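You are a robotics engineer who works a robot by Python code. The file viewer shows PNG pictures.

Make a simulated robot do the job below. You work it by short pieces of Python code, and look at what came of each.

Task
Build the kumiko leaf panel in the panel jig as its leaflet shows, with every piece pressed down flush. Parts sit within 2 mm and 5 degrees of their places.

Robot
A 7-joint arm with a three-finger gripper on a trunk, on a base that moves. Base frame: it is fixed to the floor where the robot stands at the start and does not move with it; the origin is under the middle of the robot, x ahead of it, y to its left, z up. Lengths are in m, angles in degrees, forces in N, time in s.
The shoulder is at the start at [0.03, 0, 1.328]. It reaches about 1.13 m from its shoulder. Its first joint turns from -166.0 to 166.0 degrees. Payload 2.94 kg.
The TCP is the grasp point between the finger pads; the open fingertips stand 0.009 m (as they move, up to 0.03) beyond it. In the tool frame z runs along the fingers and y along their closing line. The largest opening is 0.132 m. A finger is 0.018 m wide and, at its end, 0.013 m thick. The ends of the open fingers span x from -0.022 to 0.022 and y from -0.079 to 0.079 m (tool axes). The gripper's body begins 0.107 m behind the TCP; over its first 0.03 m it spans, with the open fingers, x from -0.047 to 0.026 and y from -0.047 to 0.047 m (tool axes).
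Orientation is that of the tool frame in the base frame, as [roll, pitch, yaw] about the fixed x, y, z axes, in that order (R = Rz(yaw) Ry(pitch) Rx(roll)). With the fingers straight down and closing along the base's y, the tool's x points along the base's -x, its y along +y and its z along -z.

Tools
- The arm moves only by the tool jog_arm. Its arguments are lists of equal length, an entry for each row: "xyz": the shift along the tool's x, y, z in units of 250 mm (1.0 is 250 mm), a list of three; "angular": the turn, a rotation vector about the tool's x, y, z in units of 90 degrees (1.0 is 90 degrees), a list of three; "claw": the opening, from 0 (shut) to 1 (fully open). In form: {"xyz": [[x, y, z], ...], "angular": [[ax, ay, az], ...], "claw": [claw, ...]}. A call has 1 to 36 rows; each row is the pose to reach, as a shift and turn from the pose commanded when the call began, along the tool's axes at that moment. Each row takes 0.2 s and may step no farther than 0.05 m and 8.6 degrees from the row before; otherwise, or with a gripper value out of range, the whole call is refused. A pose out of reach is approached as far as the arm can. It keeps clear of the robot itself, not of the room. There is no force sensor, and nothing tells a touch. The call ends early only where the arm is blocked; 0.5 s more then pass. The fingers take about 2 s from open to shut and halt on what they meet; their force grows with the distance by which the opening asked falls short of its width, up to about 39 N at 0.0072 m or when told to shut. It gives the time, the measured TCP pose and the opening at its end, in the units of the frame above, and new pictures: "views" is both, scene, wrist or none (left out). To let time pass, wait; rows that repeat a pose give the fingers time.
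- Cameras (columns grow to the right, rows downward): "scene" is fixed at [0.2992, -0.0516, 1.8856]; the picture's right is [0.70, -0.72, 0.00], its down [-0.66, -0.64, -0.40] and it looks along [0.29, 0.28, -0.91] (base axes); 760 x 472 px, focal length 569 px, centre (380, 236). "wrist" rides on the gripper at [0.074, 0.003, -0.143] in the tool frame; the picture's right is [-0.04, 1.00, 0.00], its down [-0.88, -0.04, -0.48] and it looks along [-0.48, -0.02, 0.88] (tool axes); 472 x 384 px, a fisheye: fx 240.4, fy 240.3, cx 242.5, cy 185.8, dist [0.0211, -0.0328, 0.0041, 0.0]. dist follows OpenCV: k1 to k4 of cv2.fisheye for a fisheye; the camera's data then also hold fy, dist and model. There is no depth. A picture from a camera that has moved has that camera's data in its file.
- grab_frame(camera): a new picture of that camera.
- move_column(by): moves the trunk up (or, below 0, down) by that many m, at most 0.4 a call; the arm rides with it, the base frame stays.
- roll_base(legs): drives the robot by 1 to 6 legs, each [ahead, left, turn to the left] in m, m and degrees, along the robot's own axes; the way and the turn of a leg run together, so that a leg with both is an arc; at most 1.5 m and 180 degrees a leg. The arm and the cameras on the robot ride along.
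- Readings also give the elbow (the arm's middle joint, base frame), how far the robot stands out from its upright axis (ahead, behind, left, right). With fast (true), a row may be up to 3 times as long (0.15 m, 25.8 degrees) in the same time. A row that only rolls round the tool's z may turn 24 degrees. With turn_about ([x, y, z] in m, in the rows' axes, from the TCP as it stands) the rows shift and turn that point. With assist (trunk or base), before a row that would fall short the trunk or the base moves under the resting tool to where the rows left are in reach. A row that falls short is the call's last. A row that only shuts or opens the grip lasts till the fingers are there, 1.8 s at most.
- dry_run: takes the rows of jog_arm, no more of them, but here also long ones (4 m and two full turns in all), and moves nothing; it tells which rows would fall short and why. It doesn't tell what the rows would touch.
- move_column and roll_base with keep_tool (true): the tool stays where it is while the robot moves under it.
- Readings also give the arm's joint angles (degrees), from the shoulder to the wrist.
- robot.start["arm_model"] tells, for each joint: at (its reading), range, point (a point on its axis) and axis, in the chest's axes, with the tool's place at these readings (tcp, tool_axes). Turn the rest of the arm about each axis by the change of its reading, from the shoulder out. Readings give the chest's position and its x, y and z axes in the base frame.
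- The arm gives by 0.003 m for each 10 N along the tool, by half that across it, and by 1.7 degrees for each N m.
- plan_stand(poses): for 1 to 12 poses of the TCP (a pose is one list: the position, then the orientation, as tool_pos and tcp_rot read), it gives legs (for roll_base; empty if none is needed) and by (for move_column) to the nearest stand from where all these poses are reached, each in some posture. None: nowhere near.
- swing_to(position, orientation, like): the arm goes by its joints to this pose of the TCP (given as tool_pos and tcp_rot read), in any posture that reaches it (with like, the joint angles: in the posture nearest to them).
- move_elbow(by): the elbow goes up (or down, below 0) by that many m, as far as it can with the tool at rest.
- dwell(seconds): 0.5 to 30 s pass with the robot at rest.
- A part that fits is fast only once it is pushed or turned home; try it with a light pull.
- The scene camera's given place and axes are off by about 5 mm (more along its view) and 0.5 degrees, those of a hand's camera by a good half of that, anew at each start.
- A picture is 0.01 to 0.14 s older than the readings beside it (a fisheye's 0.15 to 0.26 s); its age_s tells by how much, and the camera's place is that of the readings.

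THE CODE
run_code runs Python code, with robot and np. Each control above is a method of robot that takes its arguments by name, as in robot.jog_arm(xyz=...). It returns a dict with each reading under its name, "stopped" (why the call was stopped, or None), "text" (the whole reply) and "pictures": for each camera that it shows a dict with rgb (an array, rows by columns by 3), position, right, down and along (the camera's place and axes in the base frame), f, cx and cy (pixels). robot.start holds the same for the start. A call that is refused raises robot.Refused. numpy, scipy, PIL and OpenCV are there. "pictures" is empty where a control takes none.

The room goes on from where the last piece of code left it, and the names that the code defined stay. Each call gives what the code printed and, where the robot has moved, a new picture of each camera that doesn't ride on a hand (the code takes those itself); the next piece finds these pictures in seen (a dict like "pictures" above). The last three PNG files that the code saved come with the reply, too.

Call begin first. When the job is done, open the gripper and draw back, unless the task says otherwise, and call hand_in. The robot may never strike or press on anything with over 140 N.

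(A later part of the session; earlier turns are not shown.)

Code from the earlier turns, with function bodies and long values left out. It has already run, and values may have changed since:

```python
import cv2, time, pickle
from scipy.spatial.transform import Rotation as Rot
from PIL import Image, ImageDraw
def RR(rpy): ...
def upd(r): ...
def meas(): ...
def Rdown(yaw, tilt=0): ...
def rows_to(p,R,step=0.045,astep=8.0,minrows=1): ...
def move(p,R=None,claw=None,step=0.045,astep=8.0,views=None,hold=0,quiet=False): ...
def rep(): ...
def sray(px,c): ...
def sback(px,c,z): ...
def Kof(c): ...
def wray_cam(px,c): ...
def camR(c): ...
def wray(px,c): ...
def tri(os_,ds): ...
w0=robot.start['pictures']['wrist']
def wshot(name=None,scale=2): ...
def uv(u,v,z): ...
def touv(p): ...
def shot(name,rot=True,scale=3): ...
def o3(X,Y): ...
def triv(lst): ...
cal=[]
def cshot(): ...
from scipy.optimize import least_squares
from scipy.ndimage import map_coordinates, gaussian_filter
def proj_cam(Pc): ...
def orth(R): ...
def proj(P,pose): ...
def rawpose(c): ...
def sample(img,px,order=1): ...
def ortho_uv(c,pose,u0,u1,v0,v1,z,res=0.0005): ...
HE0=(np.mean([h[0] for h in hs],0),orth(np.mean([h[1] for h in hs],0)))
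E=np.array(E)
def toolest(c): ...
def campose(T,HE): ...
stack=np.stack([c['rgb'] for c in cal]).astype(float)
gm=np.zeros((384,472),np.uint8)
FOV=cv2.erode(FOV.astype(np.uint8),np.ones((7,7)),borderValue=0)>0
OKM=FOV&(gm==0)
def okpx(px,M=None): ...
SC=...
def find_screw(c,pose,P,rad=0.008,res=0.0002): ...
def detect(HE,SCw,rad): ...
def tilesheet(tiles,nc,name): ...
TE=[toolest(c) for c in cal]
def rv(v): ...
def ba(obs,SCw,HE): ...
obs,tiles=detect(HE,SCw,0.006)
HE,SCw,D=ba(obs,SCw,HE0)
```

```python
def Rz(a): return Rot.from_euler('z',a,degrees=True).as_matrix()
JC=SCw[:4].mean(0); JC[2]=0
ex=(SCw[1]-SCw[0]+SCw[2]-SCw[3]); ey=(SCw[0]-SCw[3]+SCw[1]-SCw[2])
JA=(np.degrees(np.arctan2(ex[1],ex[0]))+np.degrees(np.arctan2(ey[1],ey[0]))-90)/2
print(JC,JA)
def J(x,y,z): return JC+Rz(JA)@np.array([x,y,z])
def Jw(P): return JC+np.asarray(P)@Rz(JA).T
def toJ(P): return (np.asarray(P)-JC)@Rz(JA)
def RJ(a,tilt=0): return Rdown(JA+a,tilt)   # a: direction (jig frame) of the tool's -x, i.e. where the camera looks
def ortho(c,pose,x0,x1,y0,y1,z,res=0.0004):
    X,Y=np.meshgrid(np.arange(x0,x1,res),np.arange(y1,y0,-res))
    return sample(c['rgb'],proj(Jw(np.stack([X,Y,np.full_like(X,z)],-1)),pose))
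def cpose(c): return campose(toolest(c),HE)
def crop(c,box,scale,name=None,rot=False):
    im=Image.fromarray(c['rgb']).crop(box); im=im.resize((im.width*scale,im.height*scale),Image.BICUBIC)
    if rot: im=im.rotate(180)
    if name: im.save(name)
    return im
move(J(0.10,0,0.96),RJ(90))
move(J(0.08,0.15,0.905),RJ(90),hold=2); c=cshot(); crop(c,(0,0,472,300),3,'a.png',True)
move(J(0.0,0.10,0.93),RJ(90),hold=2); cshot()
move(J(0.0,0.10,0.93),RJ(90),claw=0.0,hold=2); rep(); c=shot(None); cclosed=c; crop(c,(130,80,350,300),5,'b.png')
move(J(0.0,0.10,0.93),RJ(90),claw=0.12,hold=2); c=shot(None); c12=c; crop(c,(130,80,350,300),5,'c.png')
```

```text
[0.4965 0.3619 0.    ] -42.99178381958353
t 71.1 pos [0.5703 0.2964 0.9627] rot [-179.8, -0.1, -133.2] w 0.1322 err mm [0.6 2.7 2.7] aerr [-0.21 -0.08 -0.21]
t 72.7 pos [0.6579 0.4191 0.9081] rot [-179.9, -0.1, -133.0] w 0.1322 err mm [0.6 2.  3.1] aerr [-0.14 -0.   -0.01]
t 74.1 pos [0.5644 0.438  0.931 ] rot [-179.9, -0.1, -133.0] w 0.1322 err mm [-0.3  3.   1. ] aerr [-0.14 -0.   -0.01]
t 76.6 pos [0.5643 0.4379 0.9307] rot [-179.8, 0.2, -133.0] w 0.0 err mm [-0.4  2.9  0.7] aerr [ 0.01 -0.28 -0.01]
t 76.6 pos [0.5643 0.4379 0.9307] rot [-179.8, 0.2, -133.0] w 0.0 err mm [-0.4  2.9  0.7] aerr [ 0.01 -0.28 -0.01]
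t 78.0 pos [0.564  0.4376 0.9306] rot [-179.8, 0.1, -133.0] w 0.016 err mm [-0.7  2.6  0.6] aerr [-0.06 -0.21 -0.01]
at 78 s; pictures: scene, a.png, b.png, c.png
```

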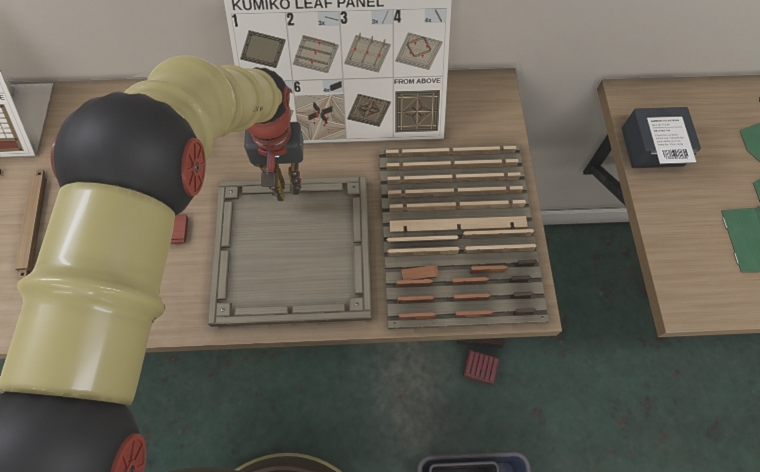

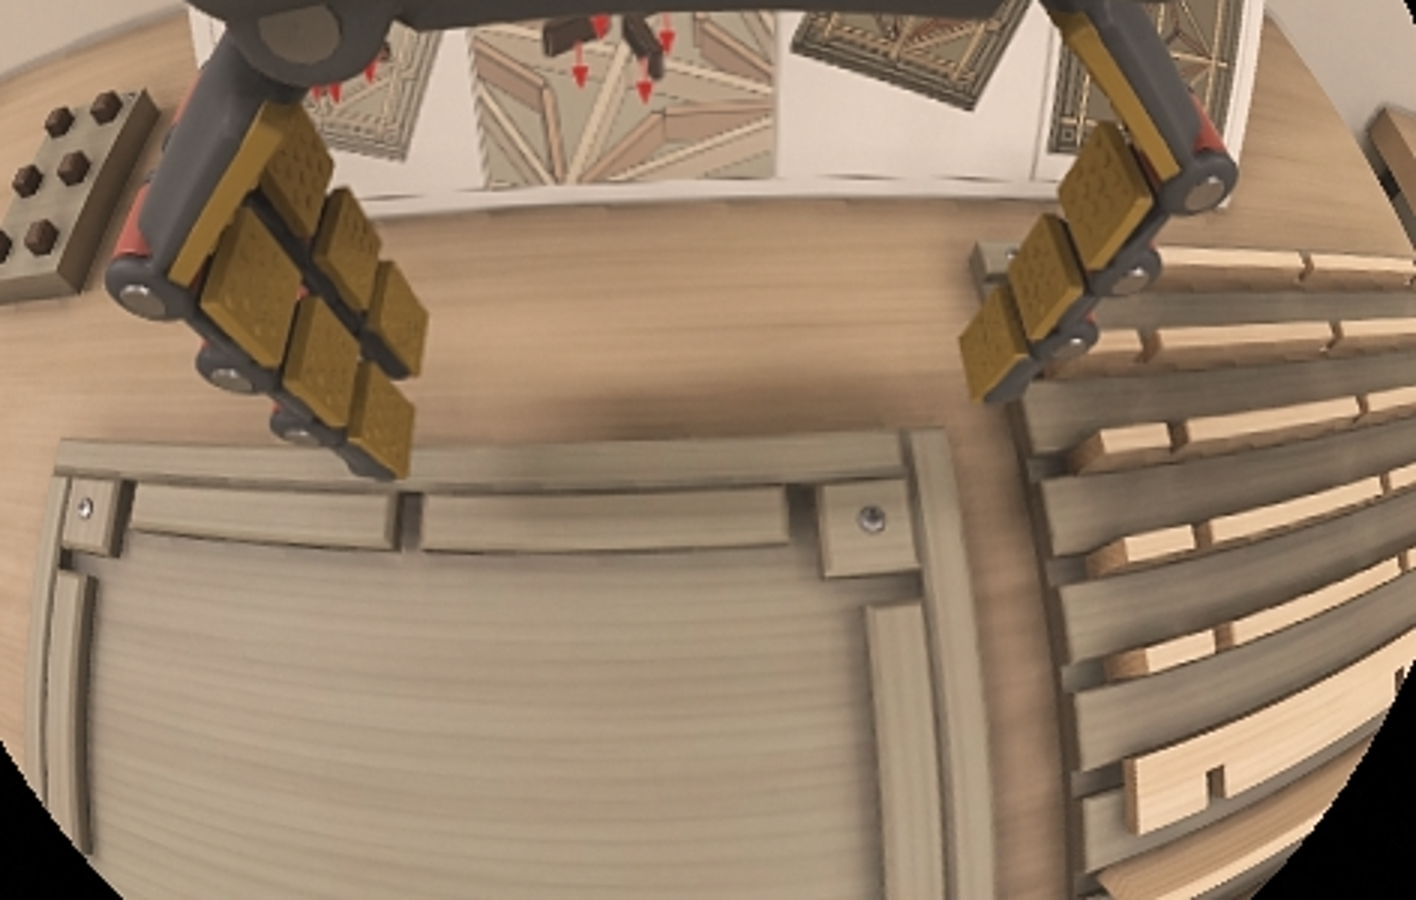

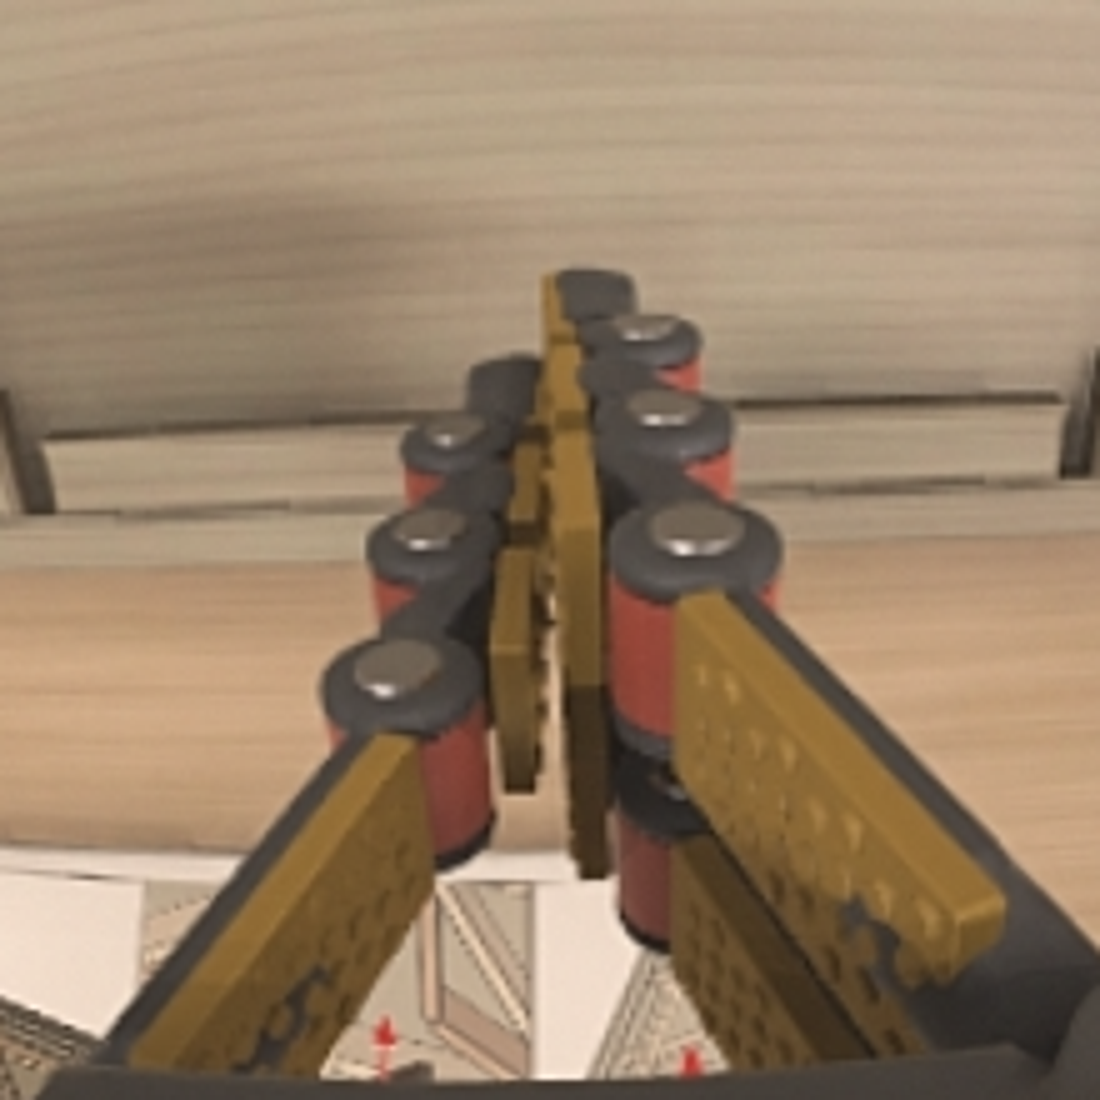

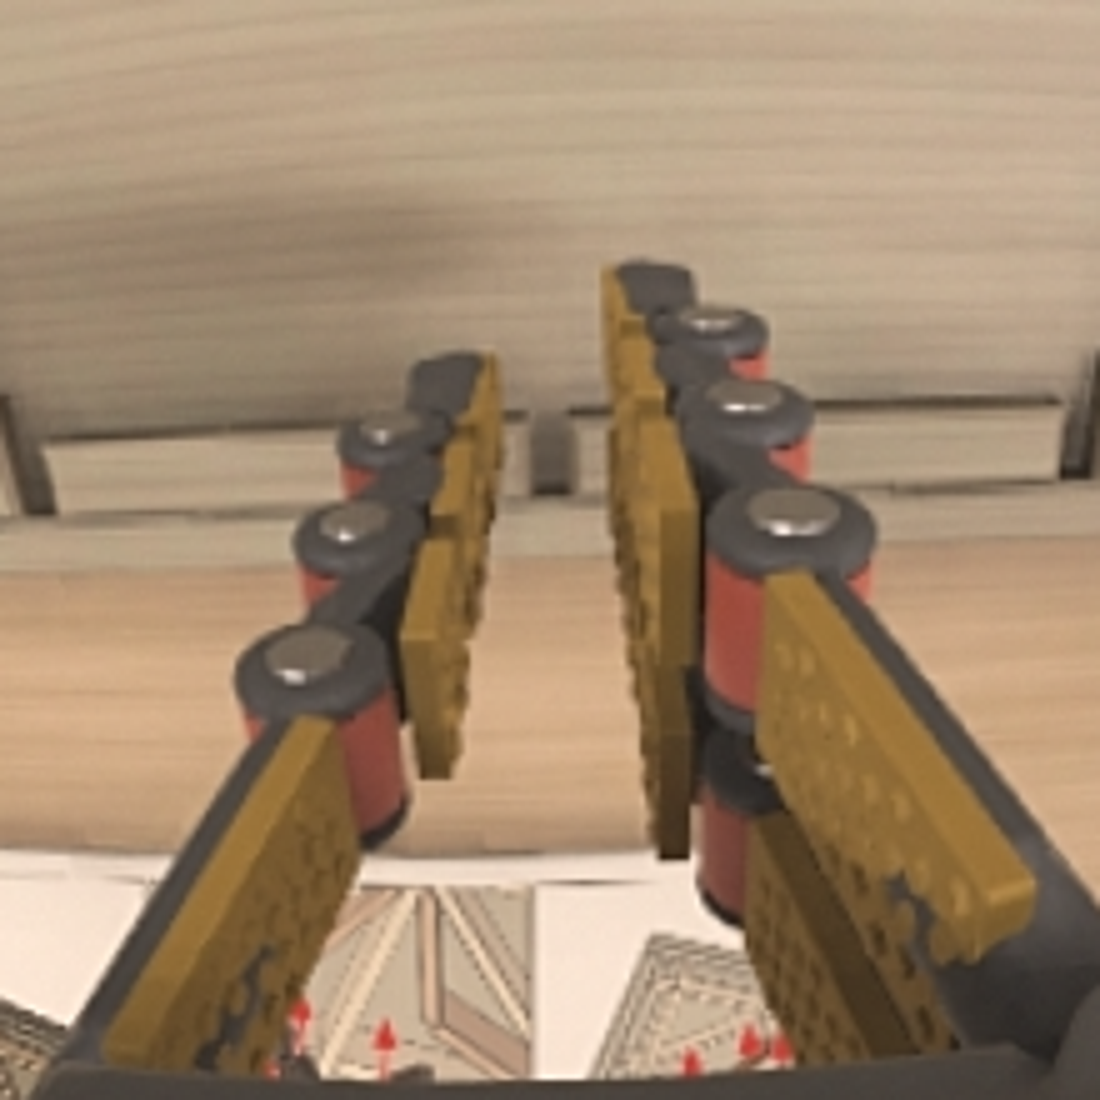

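```python
def ray_tool(px): return HE[1]@wray_cam(px,w0)[0]
def hit_tool(px,axis,val):
    d=ray_tool(px); return HE[0]+d*(val-HE[0][axis])/d[axis]
cp5=lambda X,Y:(130+(X+.5)/5-.5,80+(Y+.5)/5-.5)
for nm,p,x in [('cl dbl',(543,274),0.022),('cl dbl out',(630,273),0.022),('cl sgl',(540,357),0.009),('16 dbl',(602,267),0.022),('16 dbl out',(690,267),0.022),('16 sgl',(496,354),0.009),('16 sgl out',(415,362),0.009)]:
    print(nm,hit_tool(cp5(*p),0,x)*1000)
print('open',hit_tool(o3(408,728),0,0.022)*1000,hit_tool(o3(978,655),0,0.009)*1000,hit_tool(o3(962,595),0,-0.009)*1000,hit_tool(o3(428,570),0,-0.022)*1000)
def grid(img,x0,y1,res,step=0.01):
    im=Image.fromarray(img); d=ImageDraw.Draw(im)
    W,H=im.size
    for k in range(int(np.ceil(x0/step)),int((x0+W*res)/step)+1):
        X=(k*step-x0)/res; d.line([(X,0),(X,8)],fill=(0,0,255)); d.text((X-8,9),str(int(round(k*step*1000))),fill=(0,0,255))
    for k in range(int(np.ceil((y1-H*res)/step)),int(y1/step)+1):
        Y=(y1-k*step)/res; d.line([(0,Y),(8,Y)],fill=(0,0,255)); d.text((10,Y-5),str(int(round(k*step*1000))),fill=(0,0,255))
    return im
c=cal[28]
grid(ortho(c,cpose(c),-0.02,0.20,0.06,0.16,0.868,0.00015),-0.02,0.16,0.00015).save('a.png')
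c=cal[24]
grid(ortho(c,cpose(c),0.17,0.50,-0.10,0.22,0.877,0.00025),0.17,0.22,0.00025,0.02).save('b.png')
c=cal[25]
grid(ortho(c,cpose(c),0.17,0.50,-0.19,0.05,0.877,0.00025),0.17,0.05,0.00025,0.02).save('c.png')
```

```text
cl dbl [22.     -0.1593 23.4741]
cl dbl out [22.     12.194  22.3001]
cl sgl [ 9.     -1.2451 24.4173]
16 dbl [22.      8.3341 25.9099]
16 dbl out [22.     20.95   24.4718]
16 sgl [ 9.     -7.8569 26.5482]
16 sgl out [  9.     -19.8595  24.759 ]
open [22.     65.0426  4.8126] [  9.     -66.87     6.8419] [ -9.     -67.9177  10.291 ] [-22.      67.2633  10.1794]
at 78 s; pictures: a.png, b.png, c.png
```

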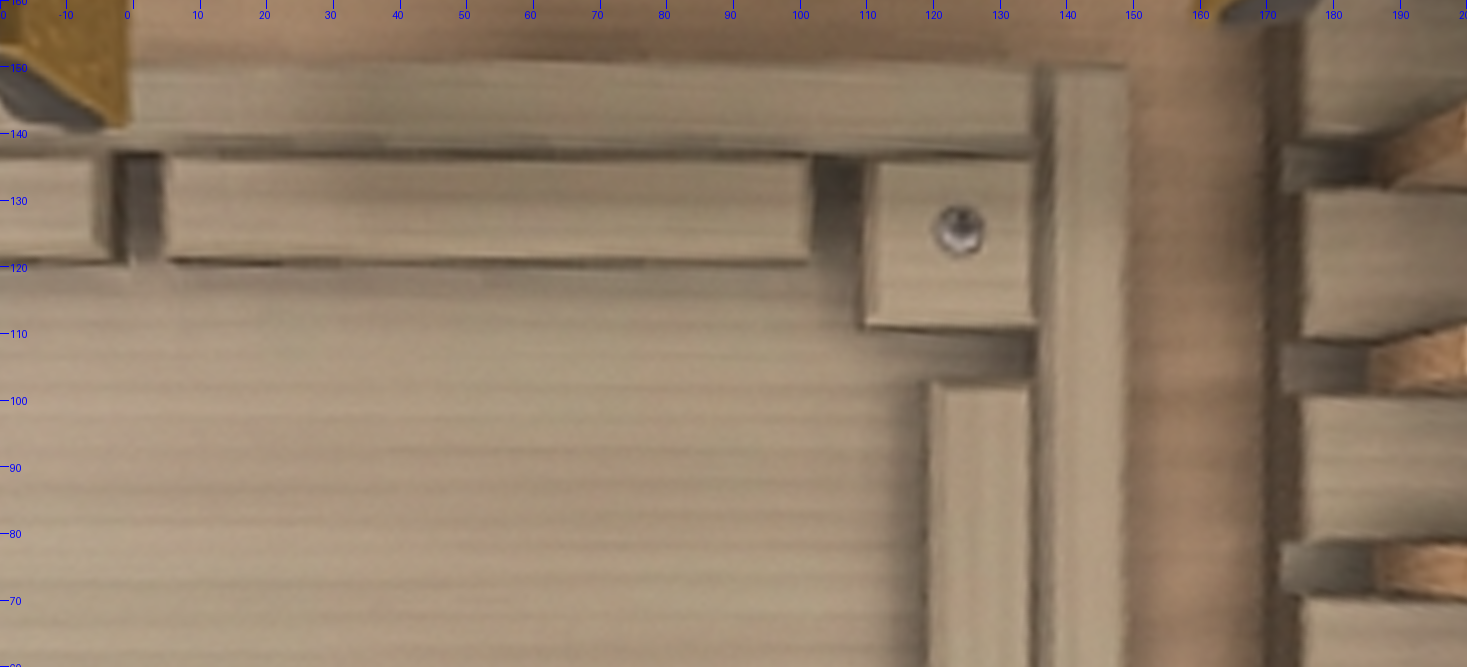

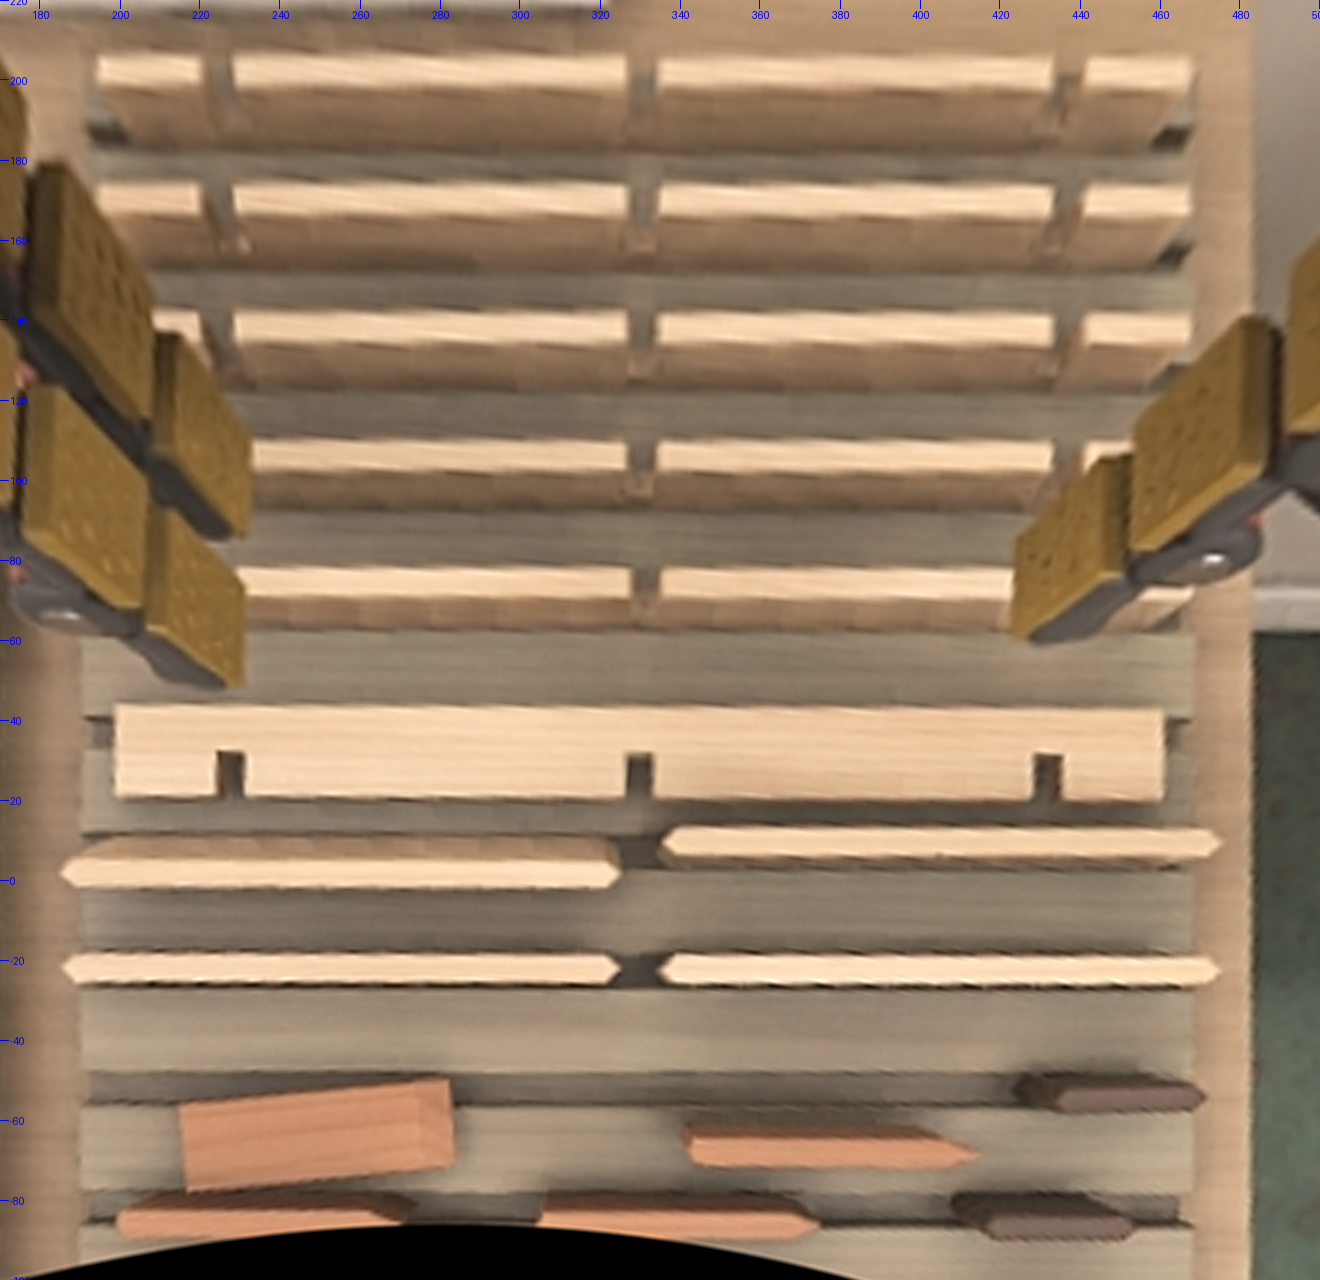

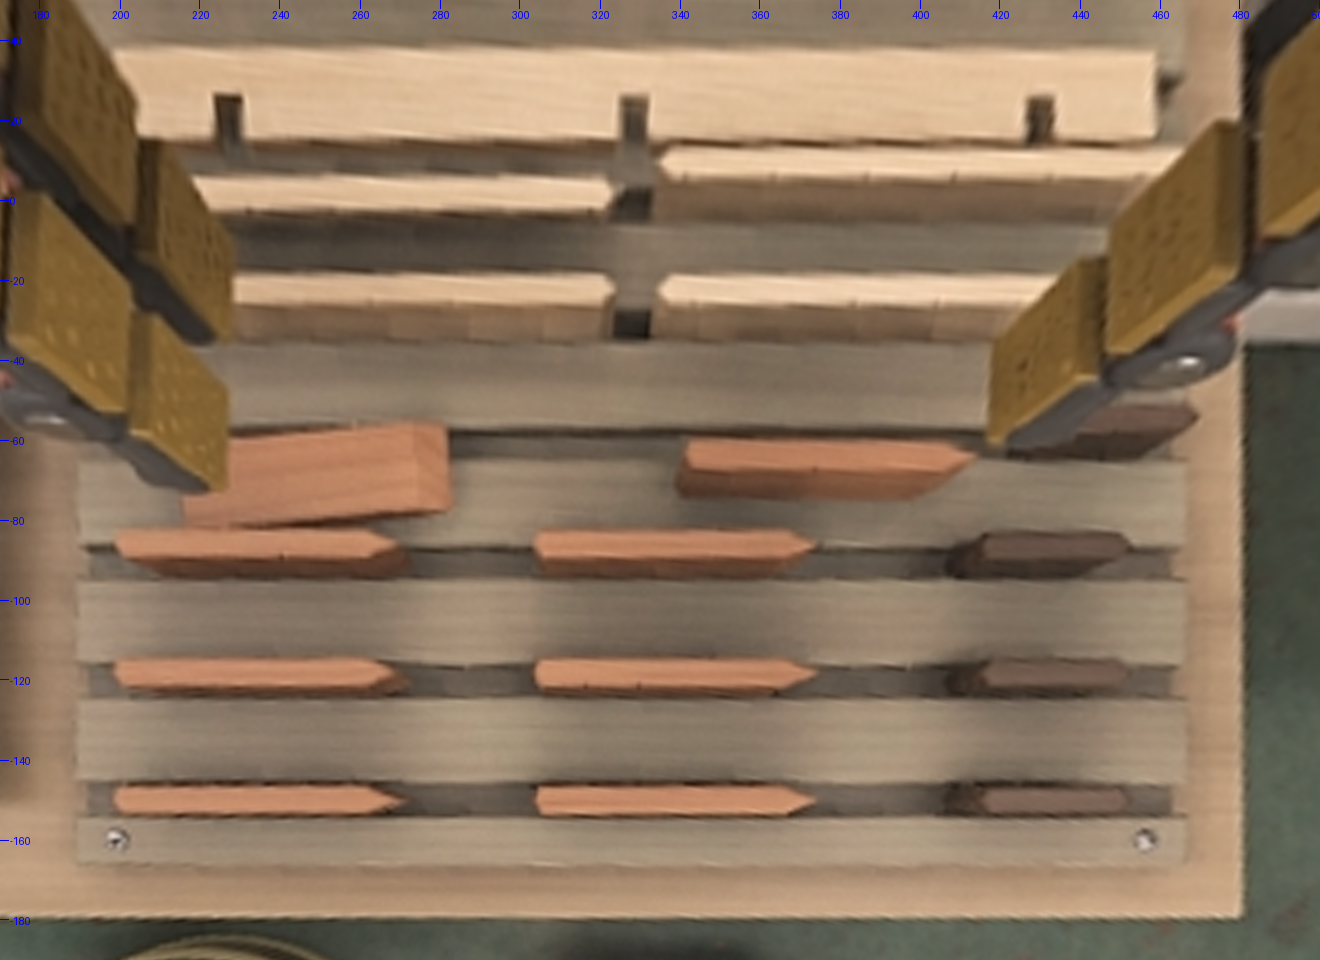

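```python
def lum(c,ch='L'):
    key='_'+ch
    if key not in c:
        im=c['rgb'].astype(np.float32)
        if ch=='L': g=im.mean(2)
        elif ch=='R': g=im[...,0]
        elif ch=='RG': g=(im[...,0]-im[...,1])*2
        c[key]=g
    return c[key]
def seg_pts(A,B,Nout,n=None,ds=0.003,m=0.0):
    A=np.array(A,float);B=np.array(B,float);L=np.linalg.norm(B-A);T=(B-A)/L
    if n is None: n=max(1,int(round((L-2*m)/ds)))
    s=m+(np.arange(n)+.5)/n*(L-2*m)
    return np.concatenate([A+s[:,None]*T,np.tile(T,(n,1)),np.tile(np.array(Nout,float),(n,1))],1)
def find_edges(c,pose,E,rng=3.0,ch='L',M=None,minG=6,tw=1.0):
    # E: N x 9 world (point,tangent,outward); bright inside
    P,T,N=E[:,:3],E[:,3:6],E[:,6:9]
    p=proj(P,pose); t=proj(P+T*1e-4,pose)-p; t/=np.linalg.norm(t,axis=1,keepdims=True)+1e-12
    n=np.c_[-t[:,1],t[:,0]]; sg=np.sign(((proj(P+N*1e-4,pose)-p)*n).sum(1)); n*=sg[:,None]
    s=np.arange(-rng-1,rng+1.01,0.25); g=lum(c,ch)
    prof=0
    for k in (-tw,0,tw):
        q=p[:,None,:]+s[None,:,None]*n[:,None,:]+k*t[:,None,:]
        prof=prof+map_coordinates(g,[q[...,1],q[...,0]],order=1,mode='nearest')/3
    G=-(prof[:,6:]-prof[:,:-6])/1.5; ss=s[3:-3]
    i=np.argmax(G*np.exp(-0.5*(ss/(rng*1.5))**2),1); ar=np.arange(len(P)); gmax=G[ar,i]
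    w=np.clip(G-0.55*gmax[:,None],0,None)*(np.abs(ss[None]-ss[i][:,None])<=1.5)
    off=(w*ss).sum(1)/(w.sum(1)+1e-9)
    ok=(gmax>minG)&(i>0)&(i<len(ss)-1)&okpx(p+n*(rng+1),M)&okpx(p-n*(rng+1),M)&(((P-pose[0])@pose[1])[:,2]>0.02)
    return p+off[:,None]*n,n,ok,gmax
def rob(e,k=2.0):
    q=e*e/k/k; return e*np.sqrt(np.log1p(q)/(q+1e-12))
def toW(E):
    R=Rz(JA); return np.c_[JC+E[:,:3]@R.T,E[:,3:6]@R.T,E[:,6:9]@R.T]
def xf(E,x,y,z,a):
    R=Rz(a); return np.c_[E[:,:3]@R.T+[x,y,z],E[:,3:6]@R.T,E[:,6:9]@R.T]
def strip_top(L=0.270,w=0.007,p=0.105,nw=0.0074,ends=True):
    xs=[(-L/2,-p-nw/2),(-p+nw/2,-nw/2),(nw/2,p-nw/2),(p+nw/2,L/2)]; out=[]
    for (a,b),n in zip(xs,(5,16,16,5)):
        for s_ in (1,-1): out.append(seg_pts((a,s_*w/2,0),(b,s_*w/2,0),(0,s_,0),n=n,m=0.002))
        if ends:
            out.append(seg_pts((a,-w/2,0),(a,w/2,0),(-1,0,0),n=2,m=0.002)); out.append(seg_pts((b,-w/2,0),(b,w/2,0),(1,0,0),n=2,m=0.002))
    return np.concatenate(out)
TE=[toolest(c) for c in cal]
def gmodel(g):
    L,w,p,nw,z,a=g[:6]
    S=strip_top(L*1e-3,w*1e-3,p*1e-3,nw*1e-3)
    return toW(np.concatenate([xf(S,g[6+2*k]*1e-3,g[7+2*k]*1e-3,z*1e-3,a) for k in range(5)]))
g=np.r_[271,7.3,105.5,7.6,877.5,0,np.ravel([[330,74+32*k] for k in range(5)])]
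n=len(cal); x=np.r_[np.zeros(6),g,np.r_[toJ(SCw[:4].mean(0))[:2]*1000,0,247.3,869],toJ(SCw[4:]).ravel()*1000,np.zeros(6*n)]
HEb=HE
def unp(x):
    he=(HEb[0]+x[:3]*1e-3,rv(x[3:6]*1e-3)@HEb[1]); g=x[6:22]; j=x[22:27]
    S=np.array([[-1,1,0],[1,1,0],[1,-1,0],[-1,-1,0]])*j[3]/2@Rz(j[2]).T+[j[0],j[1],j[4]]
    S=Jw(np.r_[S,x[27:33].reshape(2,3)]*1e-3); D=x[33:].reshape(-1,6)
    ps=[campose((TE[i][0]+D[i,:3]*1e-3,rv(D[i,3:]*1e-3)@TE[i][1]),he) for i in range(len(D))]
    return he,g,S,D,ps
for it,rng in enumerate((3,2,2)):
    he,g,S,D,ps=unp(x); E=gmodel(g); EO=[]; obs=[]
    for i,c in enumerate(cal):
        q,nn,ok,gm_=find_edges(c,ps[i],E,rng,minG=15)
        d=E[:,:3]-ps[i][0]; ok&=(np.abs(d[:,2])/np.linalg.norm(d,axis=1)>0.6)
        if ok.sum()>30: EO.append((i,np.where(ok)[0],q[ok],nn[ok]))
        for k in range(6):
            if np.linalg.norm(S[k]-ps[i][0])<0.36:
                o=find_screw(c,ps[i],S[k],0.007)
                if o and o[1]>0.06 and np.hypot(*o[3])<0.002: obs.append((i,k,o[0]))
    def f(x):
        he,g,S,D,ps=unp(x); E=gmodel(g)
        r=[rob(((proj(E[id_,:3],ps[i])-q)*nn).sum(1)/0.25)/2.5 for i,id_,q,nn in EO]
        r+=[rob((proj(S[k],ps[i])-px)/0.25) for i,k,px in obs]
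        return np.concatenate(r+[(D[:,:3]/0.46).ravel(),(D[:,3:]/1.1).ravel(),x[:3]/3,x[3:6]/5])
    t0=time.time(); s=least_squares(f,x,max_nfev=8); x=s.x; print(time.time()-t0,len(EO),len(obs),np.sqrt(np.mean(s.fun**2)))
sd=np.sqrt(np.diag(np.linalg.inv(s.jac.T@s.jac)))
print(x[:33]); print(sd[:33]); print(x[33:].reshape(-1,6).std(0))
```

```text
6.808981657028198 22 49 0.30867360354610873
8.456924676895142 22 54 0.3158067582869184
8.374613523483276 22 54 0.3157815923178104
[   0.6699    0.0898   -0.8435   -0.272    -1.0251    1.2267  272.3044    7.1419  106.1144    7.933   878.2162   -0.2243  330.8049   72.9624
  329.9099  104.6275  330.0326  136.6762  330.1187  168.7209  330.2     200.81     -0.3618    0.0722   -0.0988  247.7912  869.265   191.1034
 -161.6963  862.5745  465.321  -162.649   864.5369]
[0.1717 0.1681 1.34   0.4712 0.5432 0.65   0.2666 0.0277 0.0987 0.0752 1.3403 0.0407 0.188  0.1772 0.1944 0.1856 0.2041 0.1975 0.2163 0.213  0.2344
 0.232  0.14   0.1348 0.04   0.2063 1.3406 0.2207 0.2306 1.3779 1.828  0.534  2.8372]
[0.5207 0.5283 0.5228 0.5071 0.3904 0.8945]
at 78 s; pictures: none, as the robot has not moved
```

```python
HE,g,SCw,D,ps=unp(x); TRAY=Jw(np.c_[g[6:].reshape(5,2)*1e-3,np.full(5,g[4]*1e-3)])
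for c,p_ in zip(cal,ps): c['pose']=p_
JC=Jw([x[22]*1e-3,x[23]*1e-3,0]); JA+=x[24]
def jig_edges(hs=0.0045,bi=0.1212,zb=0.868,ro=0.150,zr=0.869,p=0.106,ri=0.1365,parts='sir'):
    out=[]
    if 's' in parts:
        for xc in (-p,0,p):
            for s_ in (1,-1):
                y0=0.113 if (xc*s_>0) else 0.123
                out.append(seg_pts((xc+s_*hs,y0,zb),(xc+s_*hs,0.134,zb),(-s_,0,0),n=5))
    if 'i' in parts:
        for s_ in (1,-1): out.append(seg_pts((s_*0.008,bi,zb),(s_*0.098,bi,zb),(0,-1,0),n=14))
    if 'r' in parts:
        for s_ in (1,-1): out.append(seg_pts((s_*0.008,ri,zb),(s_*0.098,ri,zb),(0,1,0),n=14))
    E=np.concatenate(out)
    return np.concatenate([xf(E,0,0,0,a) for a in (0,90,180,270)])
def overlay(c,pose,Ew,scale=3,box=(0,0,472,300),found=None,col=(0,255,0)):
    im=crop(c,box,scale); d=ImageDraw.Draw(im)
    for px in proj(Ew[:,:3],pose):
        X=(px[0]-box[0]+.5)*scale-.5;Y=(px[1]-box[1]+.5)*scale-.5; d.ellipse([X-1,Y-1,X+1,Y+1],fill=col)
    if found is not None:
        for px in found:
            X=(px[0]-box[0]+.5)*scale-.5;Y=(px[1]-box[1]+.5)*scale-.5; d.ellipse([X-1,Y-1,X+1,Y+1],fill=(255,0,0))
    return im
jv=[i for i in list(range(18))+[28,29]]
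y=np.array([0,0,0,4.5,121.2,868,106,136.])
def jm(y): return toW(xf(jig_edges(y[3]*1e-3,y[4]*1e-3,y[5]*1e-3,p=y[6]*1e-3,ri=y[7]*1e-3),y[0]*1e-3,y[1]*1e-3,0,y[2]))
for it in range(3):
    E=jm(y);EO=[]
    for i in jv:
        q,nn,ok,gm_=find_edges(cal[i],cal[i]['pose'],E,1.75,minG=12)
        d=E[:,:3]-cal[i]['pose'][0]; ok&=(np.abs(d[:,2])/np.linalg.norm(d,axis=1)>0.6)
        EO.append((i,np.where(ok)[0],q[ok],nn[ok]))
    def f(y):
        E=jm(y); return np.concatenate([rob(((proj(E[id_,:3],cal[i]['pose'])-q)*nn).sum(1)/0.3) for i,id_,q,nn in EO])
    s=least_squares(f,y); y=s.x; print(y,np.sqrt(np.mean(s.fun**2))*0.3,len(s.fun))
e=[o for o in EO if o[0]==29][0]
overlay(cal[29],cal[29]['pose'],jm(y),found=e[2]).save('a.png')
e=[o for o in EO if o[0]==2][0]
overlay(cal[2],cal[2]['pose'],jm(y),found=e[2]).save('b.png')
```

```text
[ -0.0182   0.1704  -0.0513   4.5212 120.4349 867.5911 105.9378 135.3543] 0.3895307758355955 4596
[  0.055    0.1723  -0.0546   4.5161 120.3395 867.5924 105.9309 135.3387] 0.3773111852728018 4596
[  0.0657   0.1728  -0.0546   4.5165 120.3251 867.595  105.9289 135.3341] 0.3741480820882988 4586
at 78 s; pictures: a.png, b.png
```

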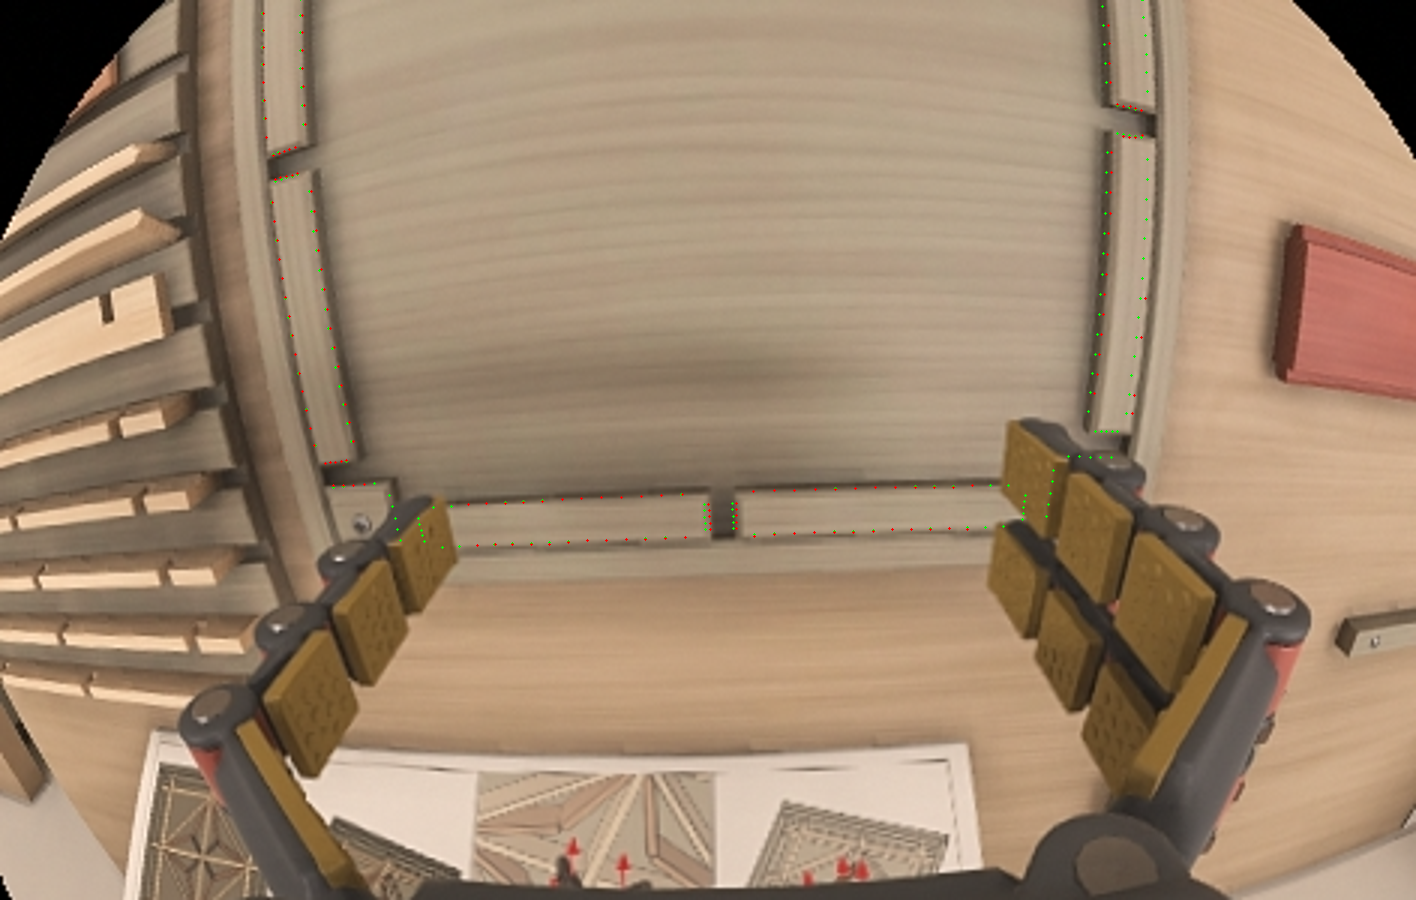

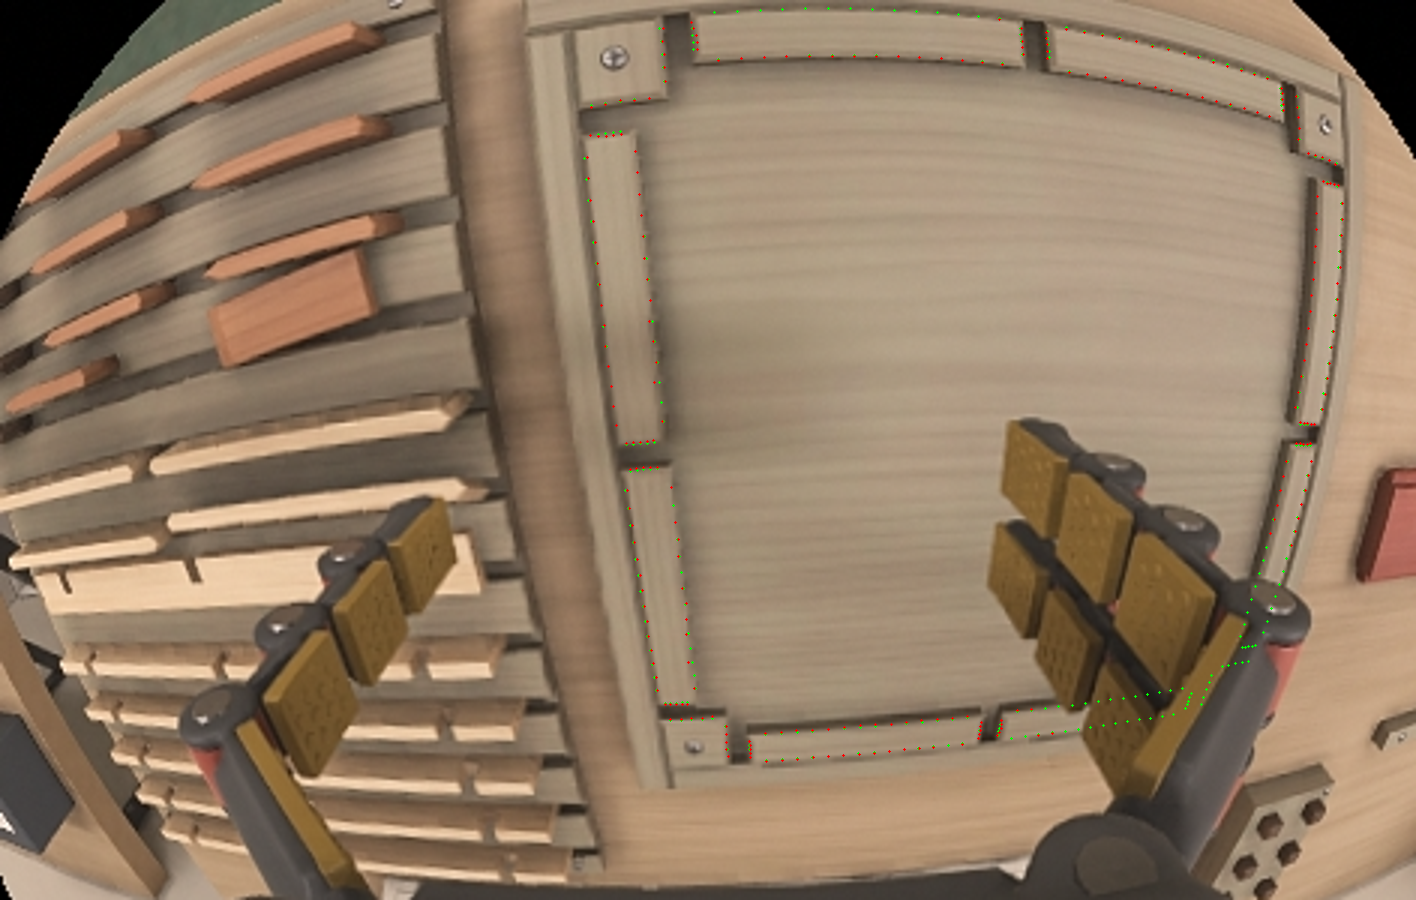

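```python
JC=Jw([0.00004,0.00012,0]); JA+=-0.04
JE=toW(jig_edges(0.00452,0.12033,0.8676,p=0.106,ri=0.13533))
print(toJ(TRAY)*1000)
move(J(0.1,0.05,0.97),RJ(90),claw=1.0)
move(J(0.33,-0.04,0.97),RJ(90))
lv=[]
for X,Y,Z,a,t in [(0.24,-0.045,0.905,90,-15),(0.28,-0.04,0.905,90,-15),(0.33,-0.045,0.905,90,-15),(0.37,-0.04,0.905,90,-15),(0.42,-0.045,0.905,90,-15),(0.44,-0.04,0.905,90,-15),(0.43,0.02,0.905,90,-30),(0.33,0.02,0.905,90,-30),(0.24,0.02,0.905,90,-30)]:
    move(J(X,Y,Z),RJ(a,t),hold=2,quiet=True); lv.append(shot(None))
rep()
ims=[ortho(c,cpose(c),x0,x0+0.1,-0.165,-0.075,0.8782,0.00018) for c,x0 in zip([lv[0],lv[2],lv[4]],(0.19,0.29,0.38))]
Image.fromarray(np.hstack([i[:,:555] for i in ims])).save('a.png')
crop(lv[6],(100,0,400,150),5,'b.png',True)
crop(lv[7],(60,0,420,150),4,'c.png',True)
```

```text
[[330.9493  73.5723 878.2162]
 [329.9775 105.2351 878.2162]
 [330.0226 137.2841 878.2162]
 [330.031  169.3289 878.2162]
 [330.0346 201.418  878.2162]]
t 79.7 pos [0.6048 0.3343 0.9706] rot [-179.9, 0.0, -132.8] w 0.1175 err mm [1.2 3.9 0.6] aerr [-0.07 -0.07  0.33]
t 82.0 pos [0.7113 0.1093 0.9732] rot [180.0, 0.0, -132.8] w 0.1316 err mm [1.4 1.9 3.2] aerr [0.   0.   0.33]
t 92.6 pos [0.6875 0.2159 0.9086] rot [-179.7, 29.8, -133.2] w 0.1316 err mm [2.3 3.1 3.6] aerr [-0.32 -0.05 -0.22]
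at 93 s; pictures: scene, a.png, b.png, c.png
```

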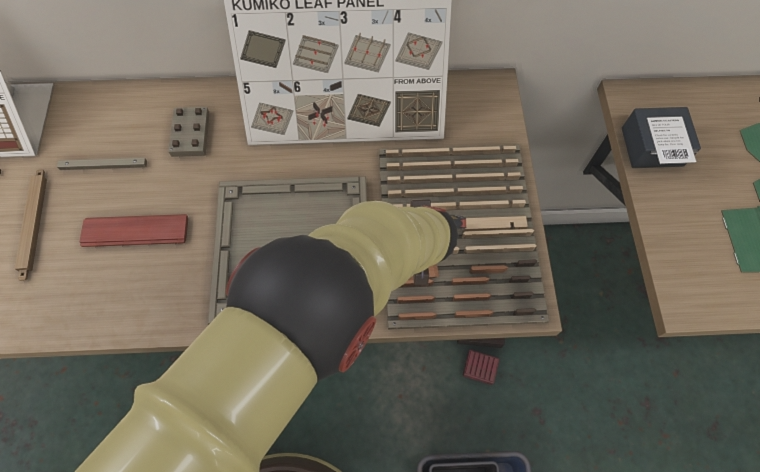

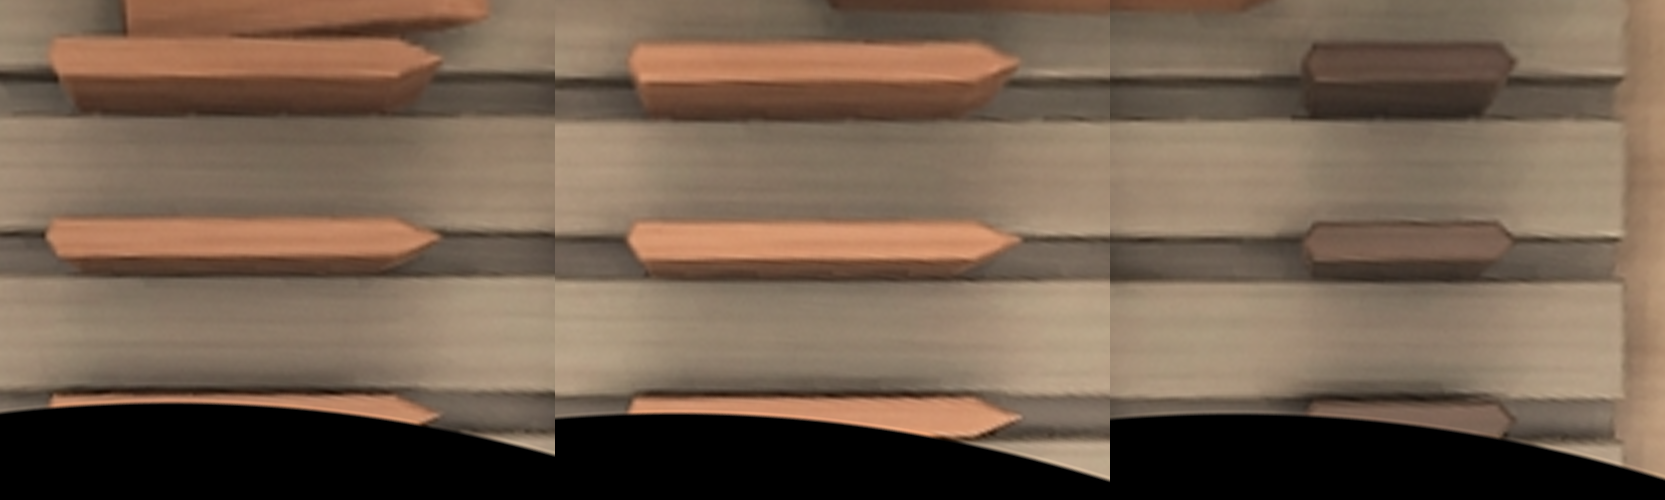

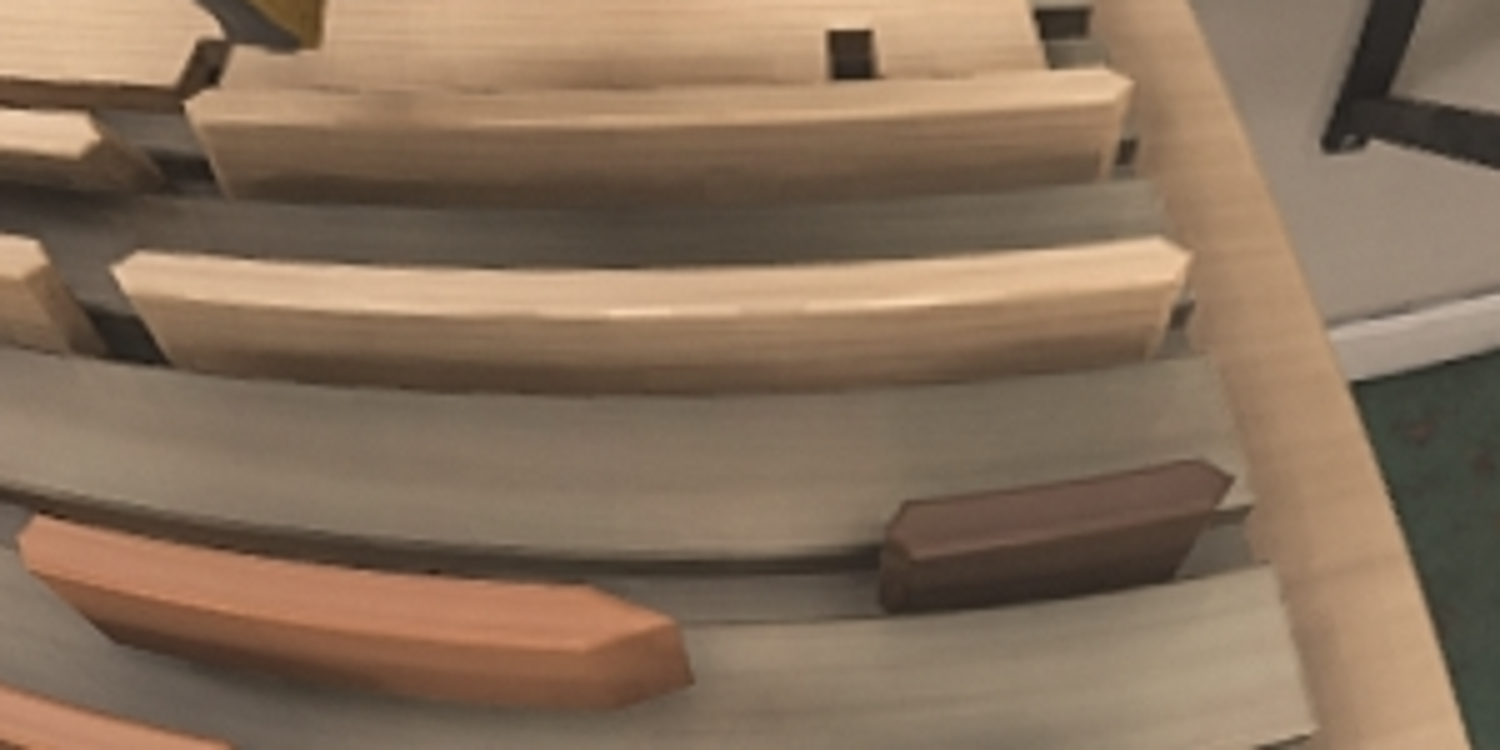

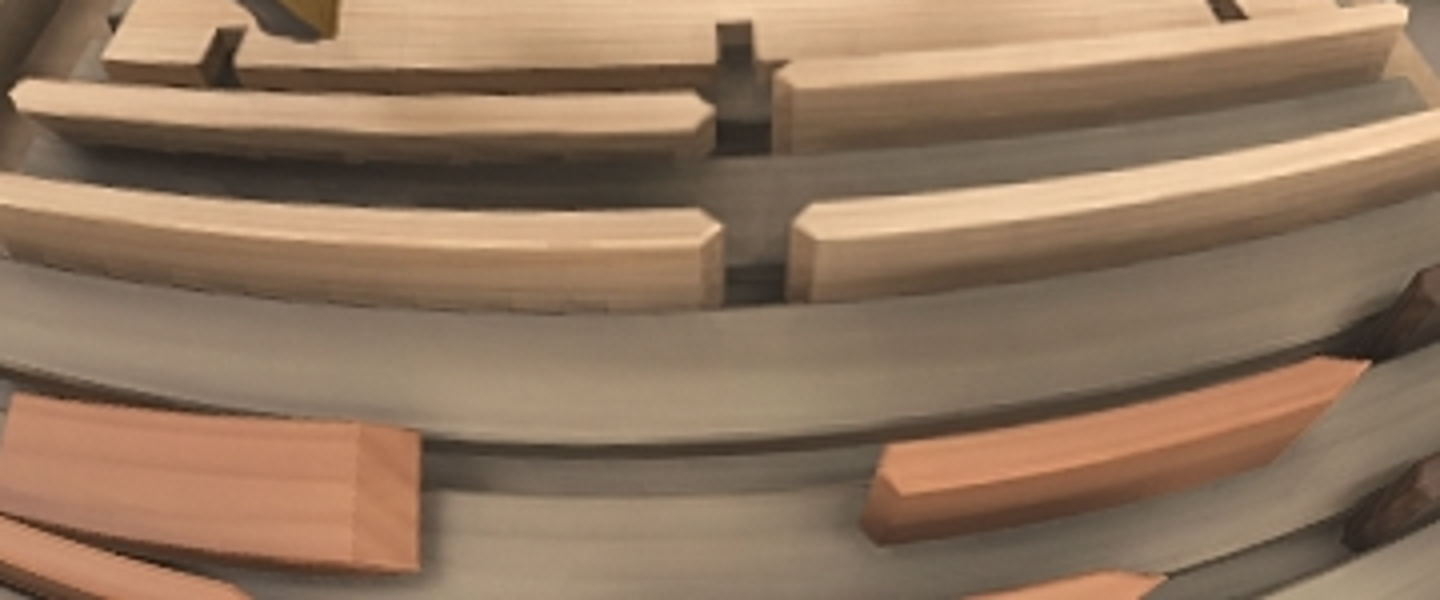

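```python
lv2=[]
def cam_at(Pc,R): return np.array(Pc)-R@HE[0]
for X in (0.215,0.23,0.32,0.335,0.43):
  for Y in (-0.1188,-0.1508):
    R=RJ(90,-10); p=cam_at(J(X,Y,0),R)-[0,0.003,0]; p[2]=0.90
    move(p,R,hold=2,quiet=True); c=shot(None); lv2.append((X,Y,c))
rep()
ims=[]
for X,Y,c in lv2:
    x0=0.193 if X<0.3 else (0.298 if X<0.4 else 0.411)
    ims.append(ortho(c,cpose(c),x0,x0+0.02,Y-0.008,Y+0.008,0.8782,0.00006)[:260,:330])
tilesheet(ims,4,'a.png')
```

```text
t 103.6 pos [0.7737 0.0248 0.9035] rot [-179.7, 9.9, -133.0] w 0.1316 err mm [-1.6  3.7  3.5] aerr [-0.27 -0.15  0.08]
at 104 s; pictures: scene, a.png
```

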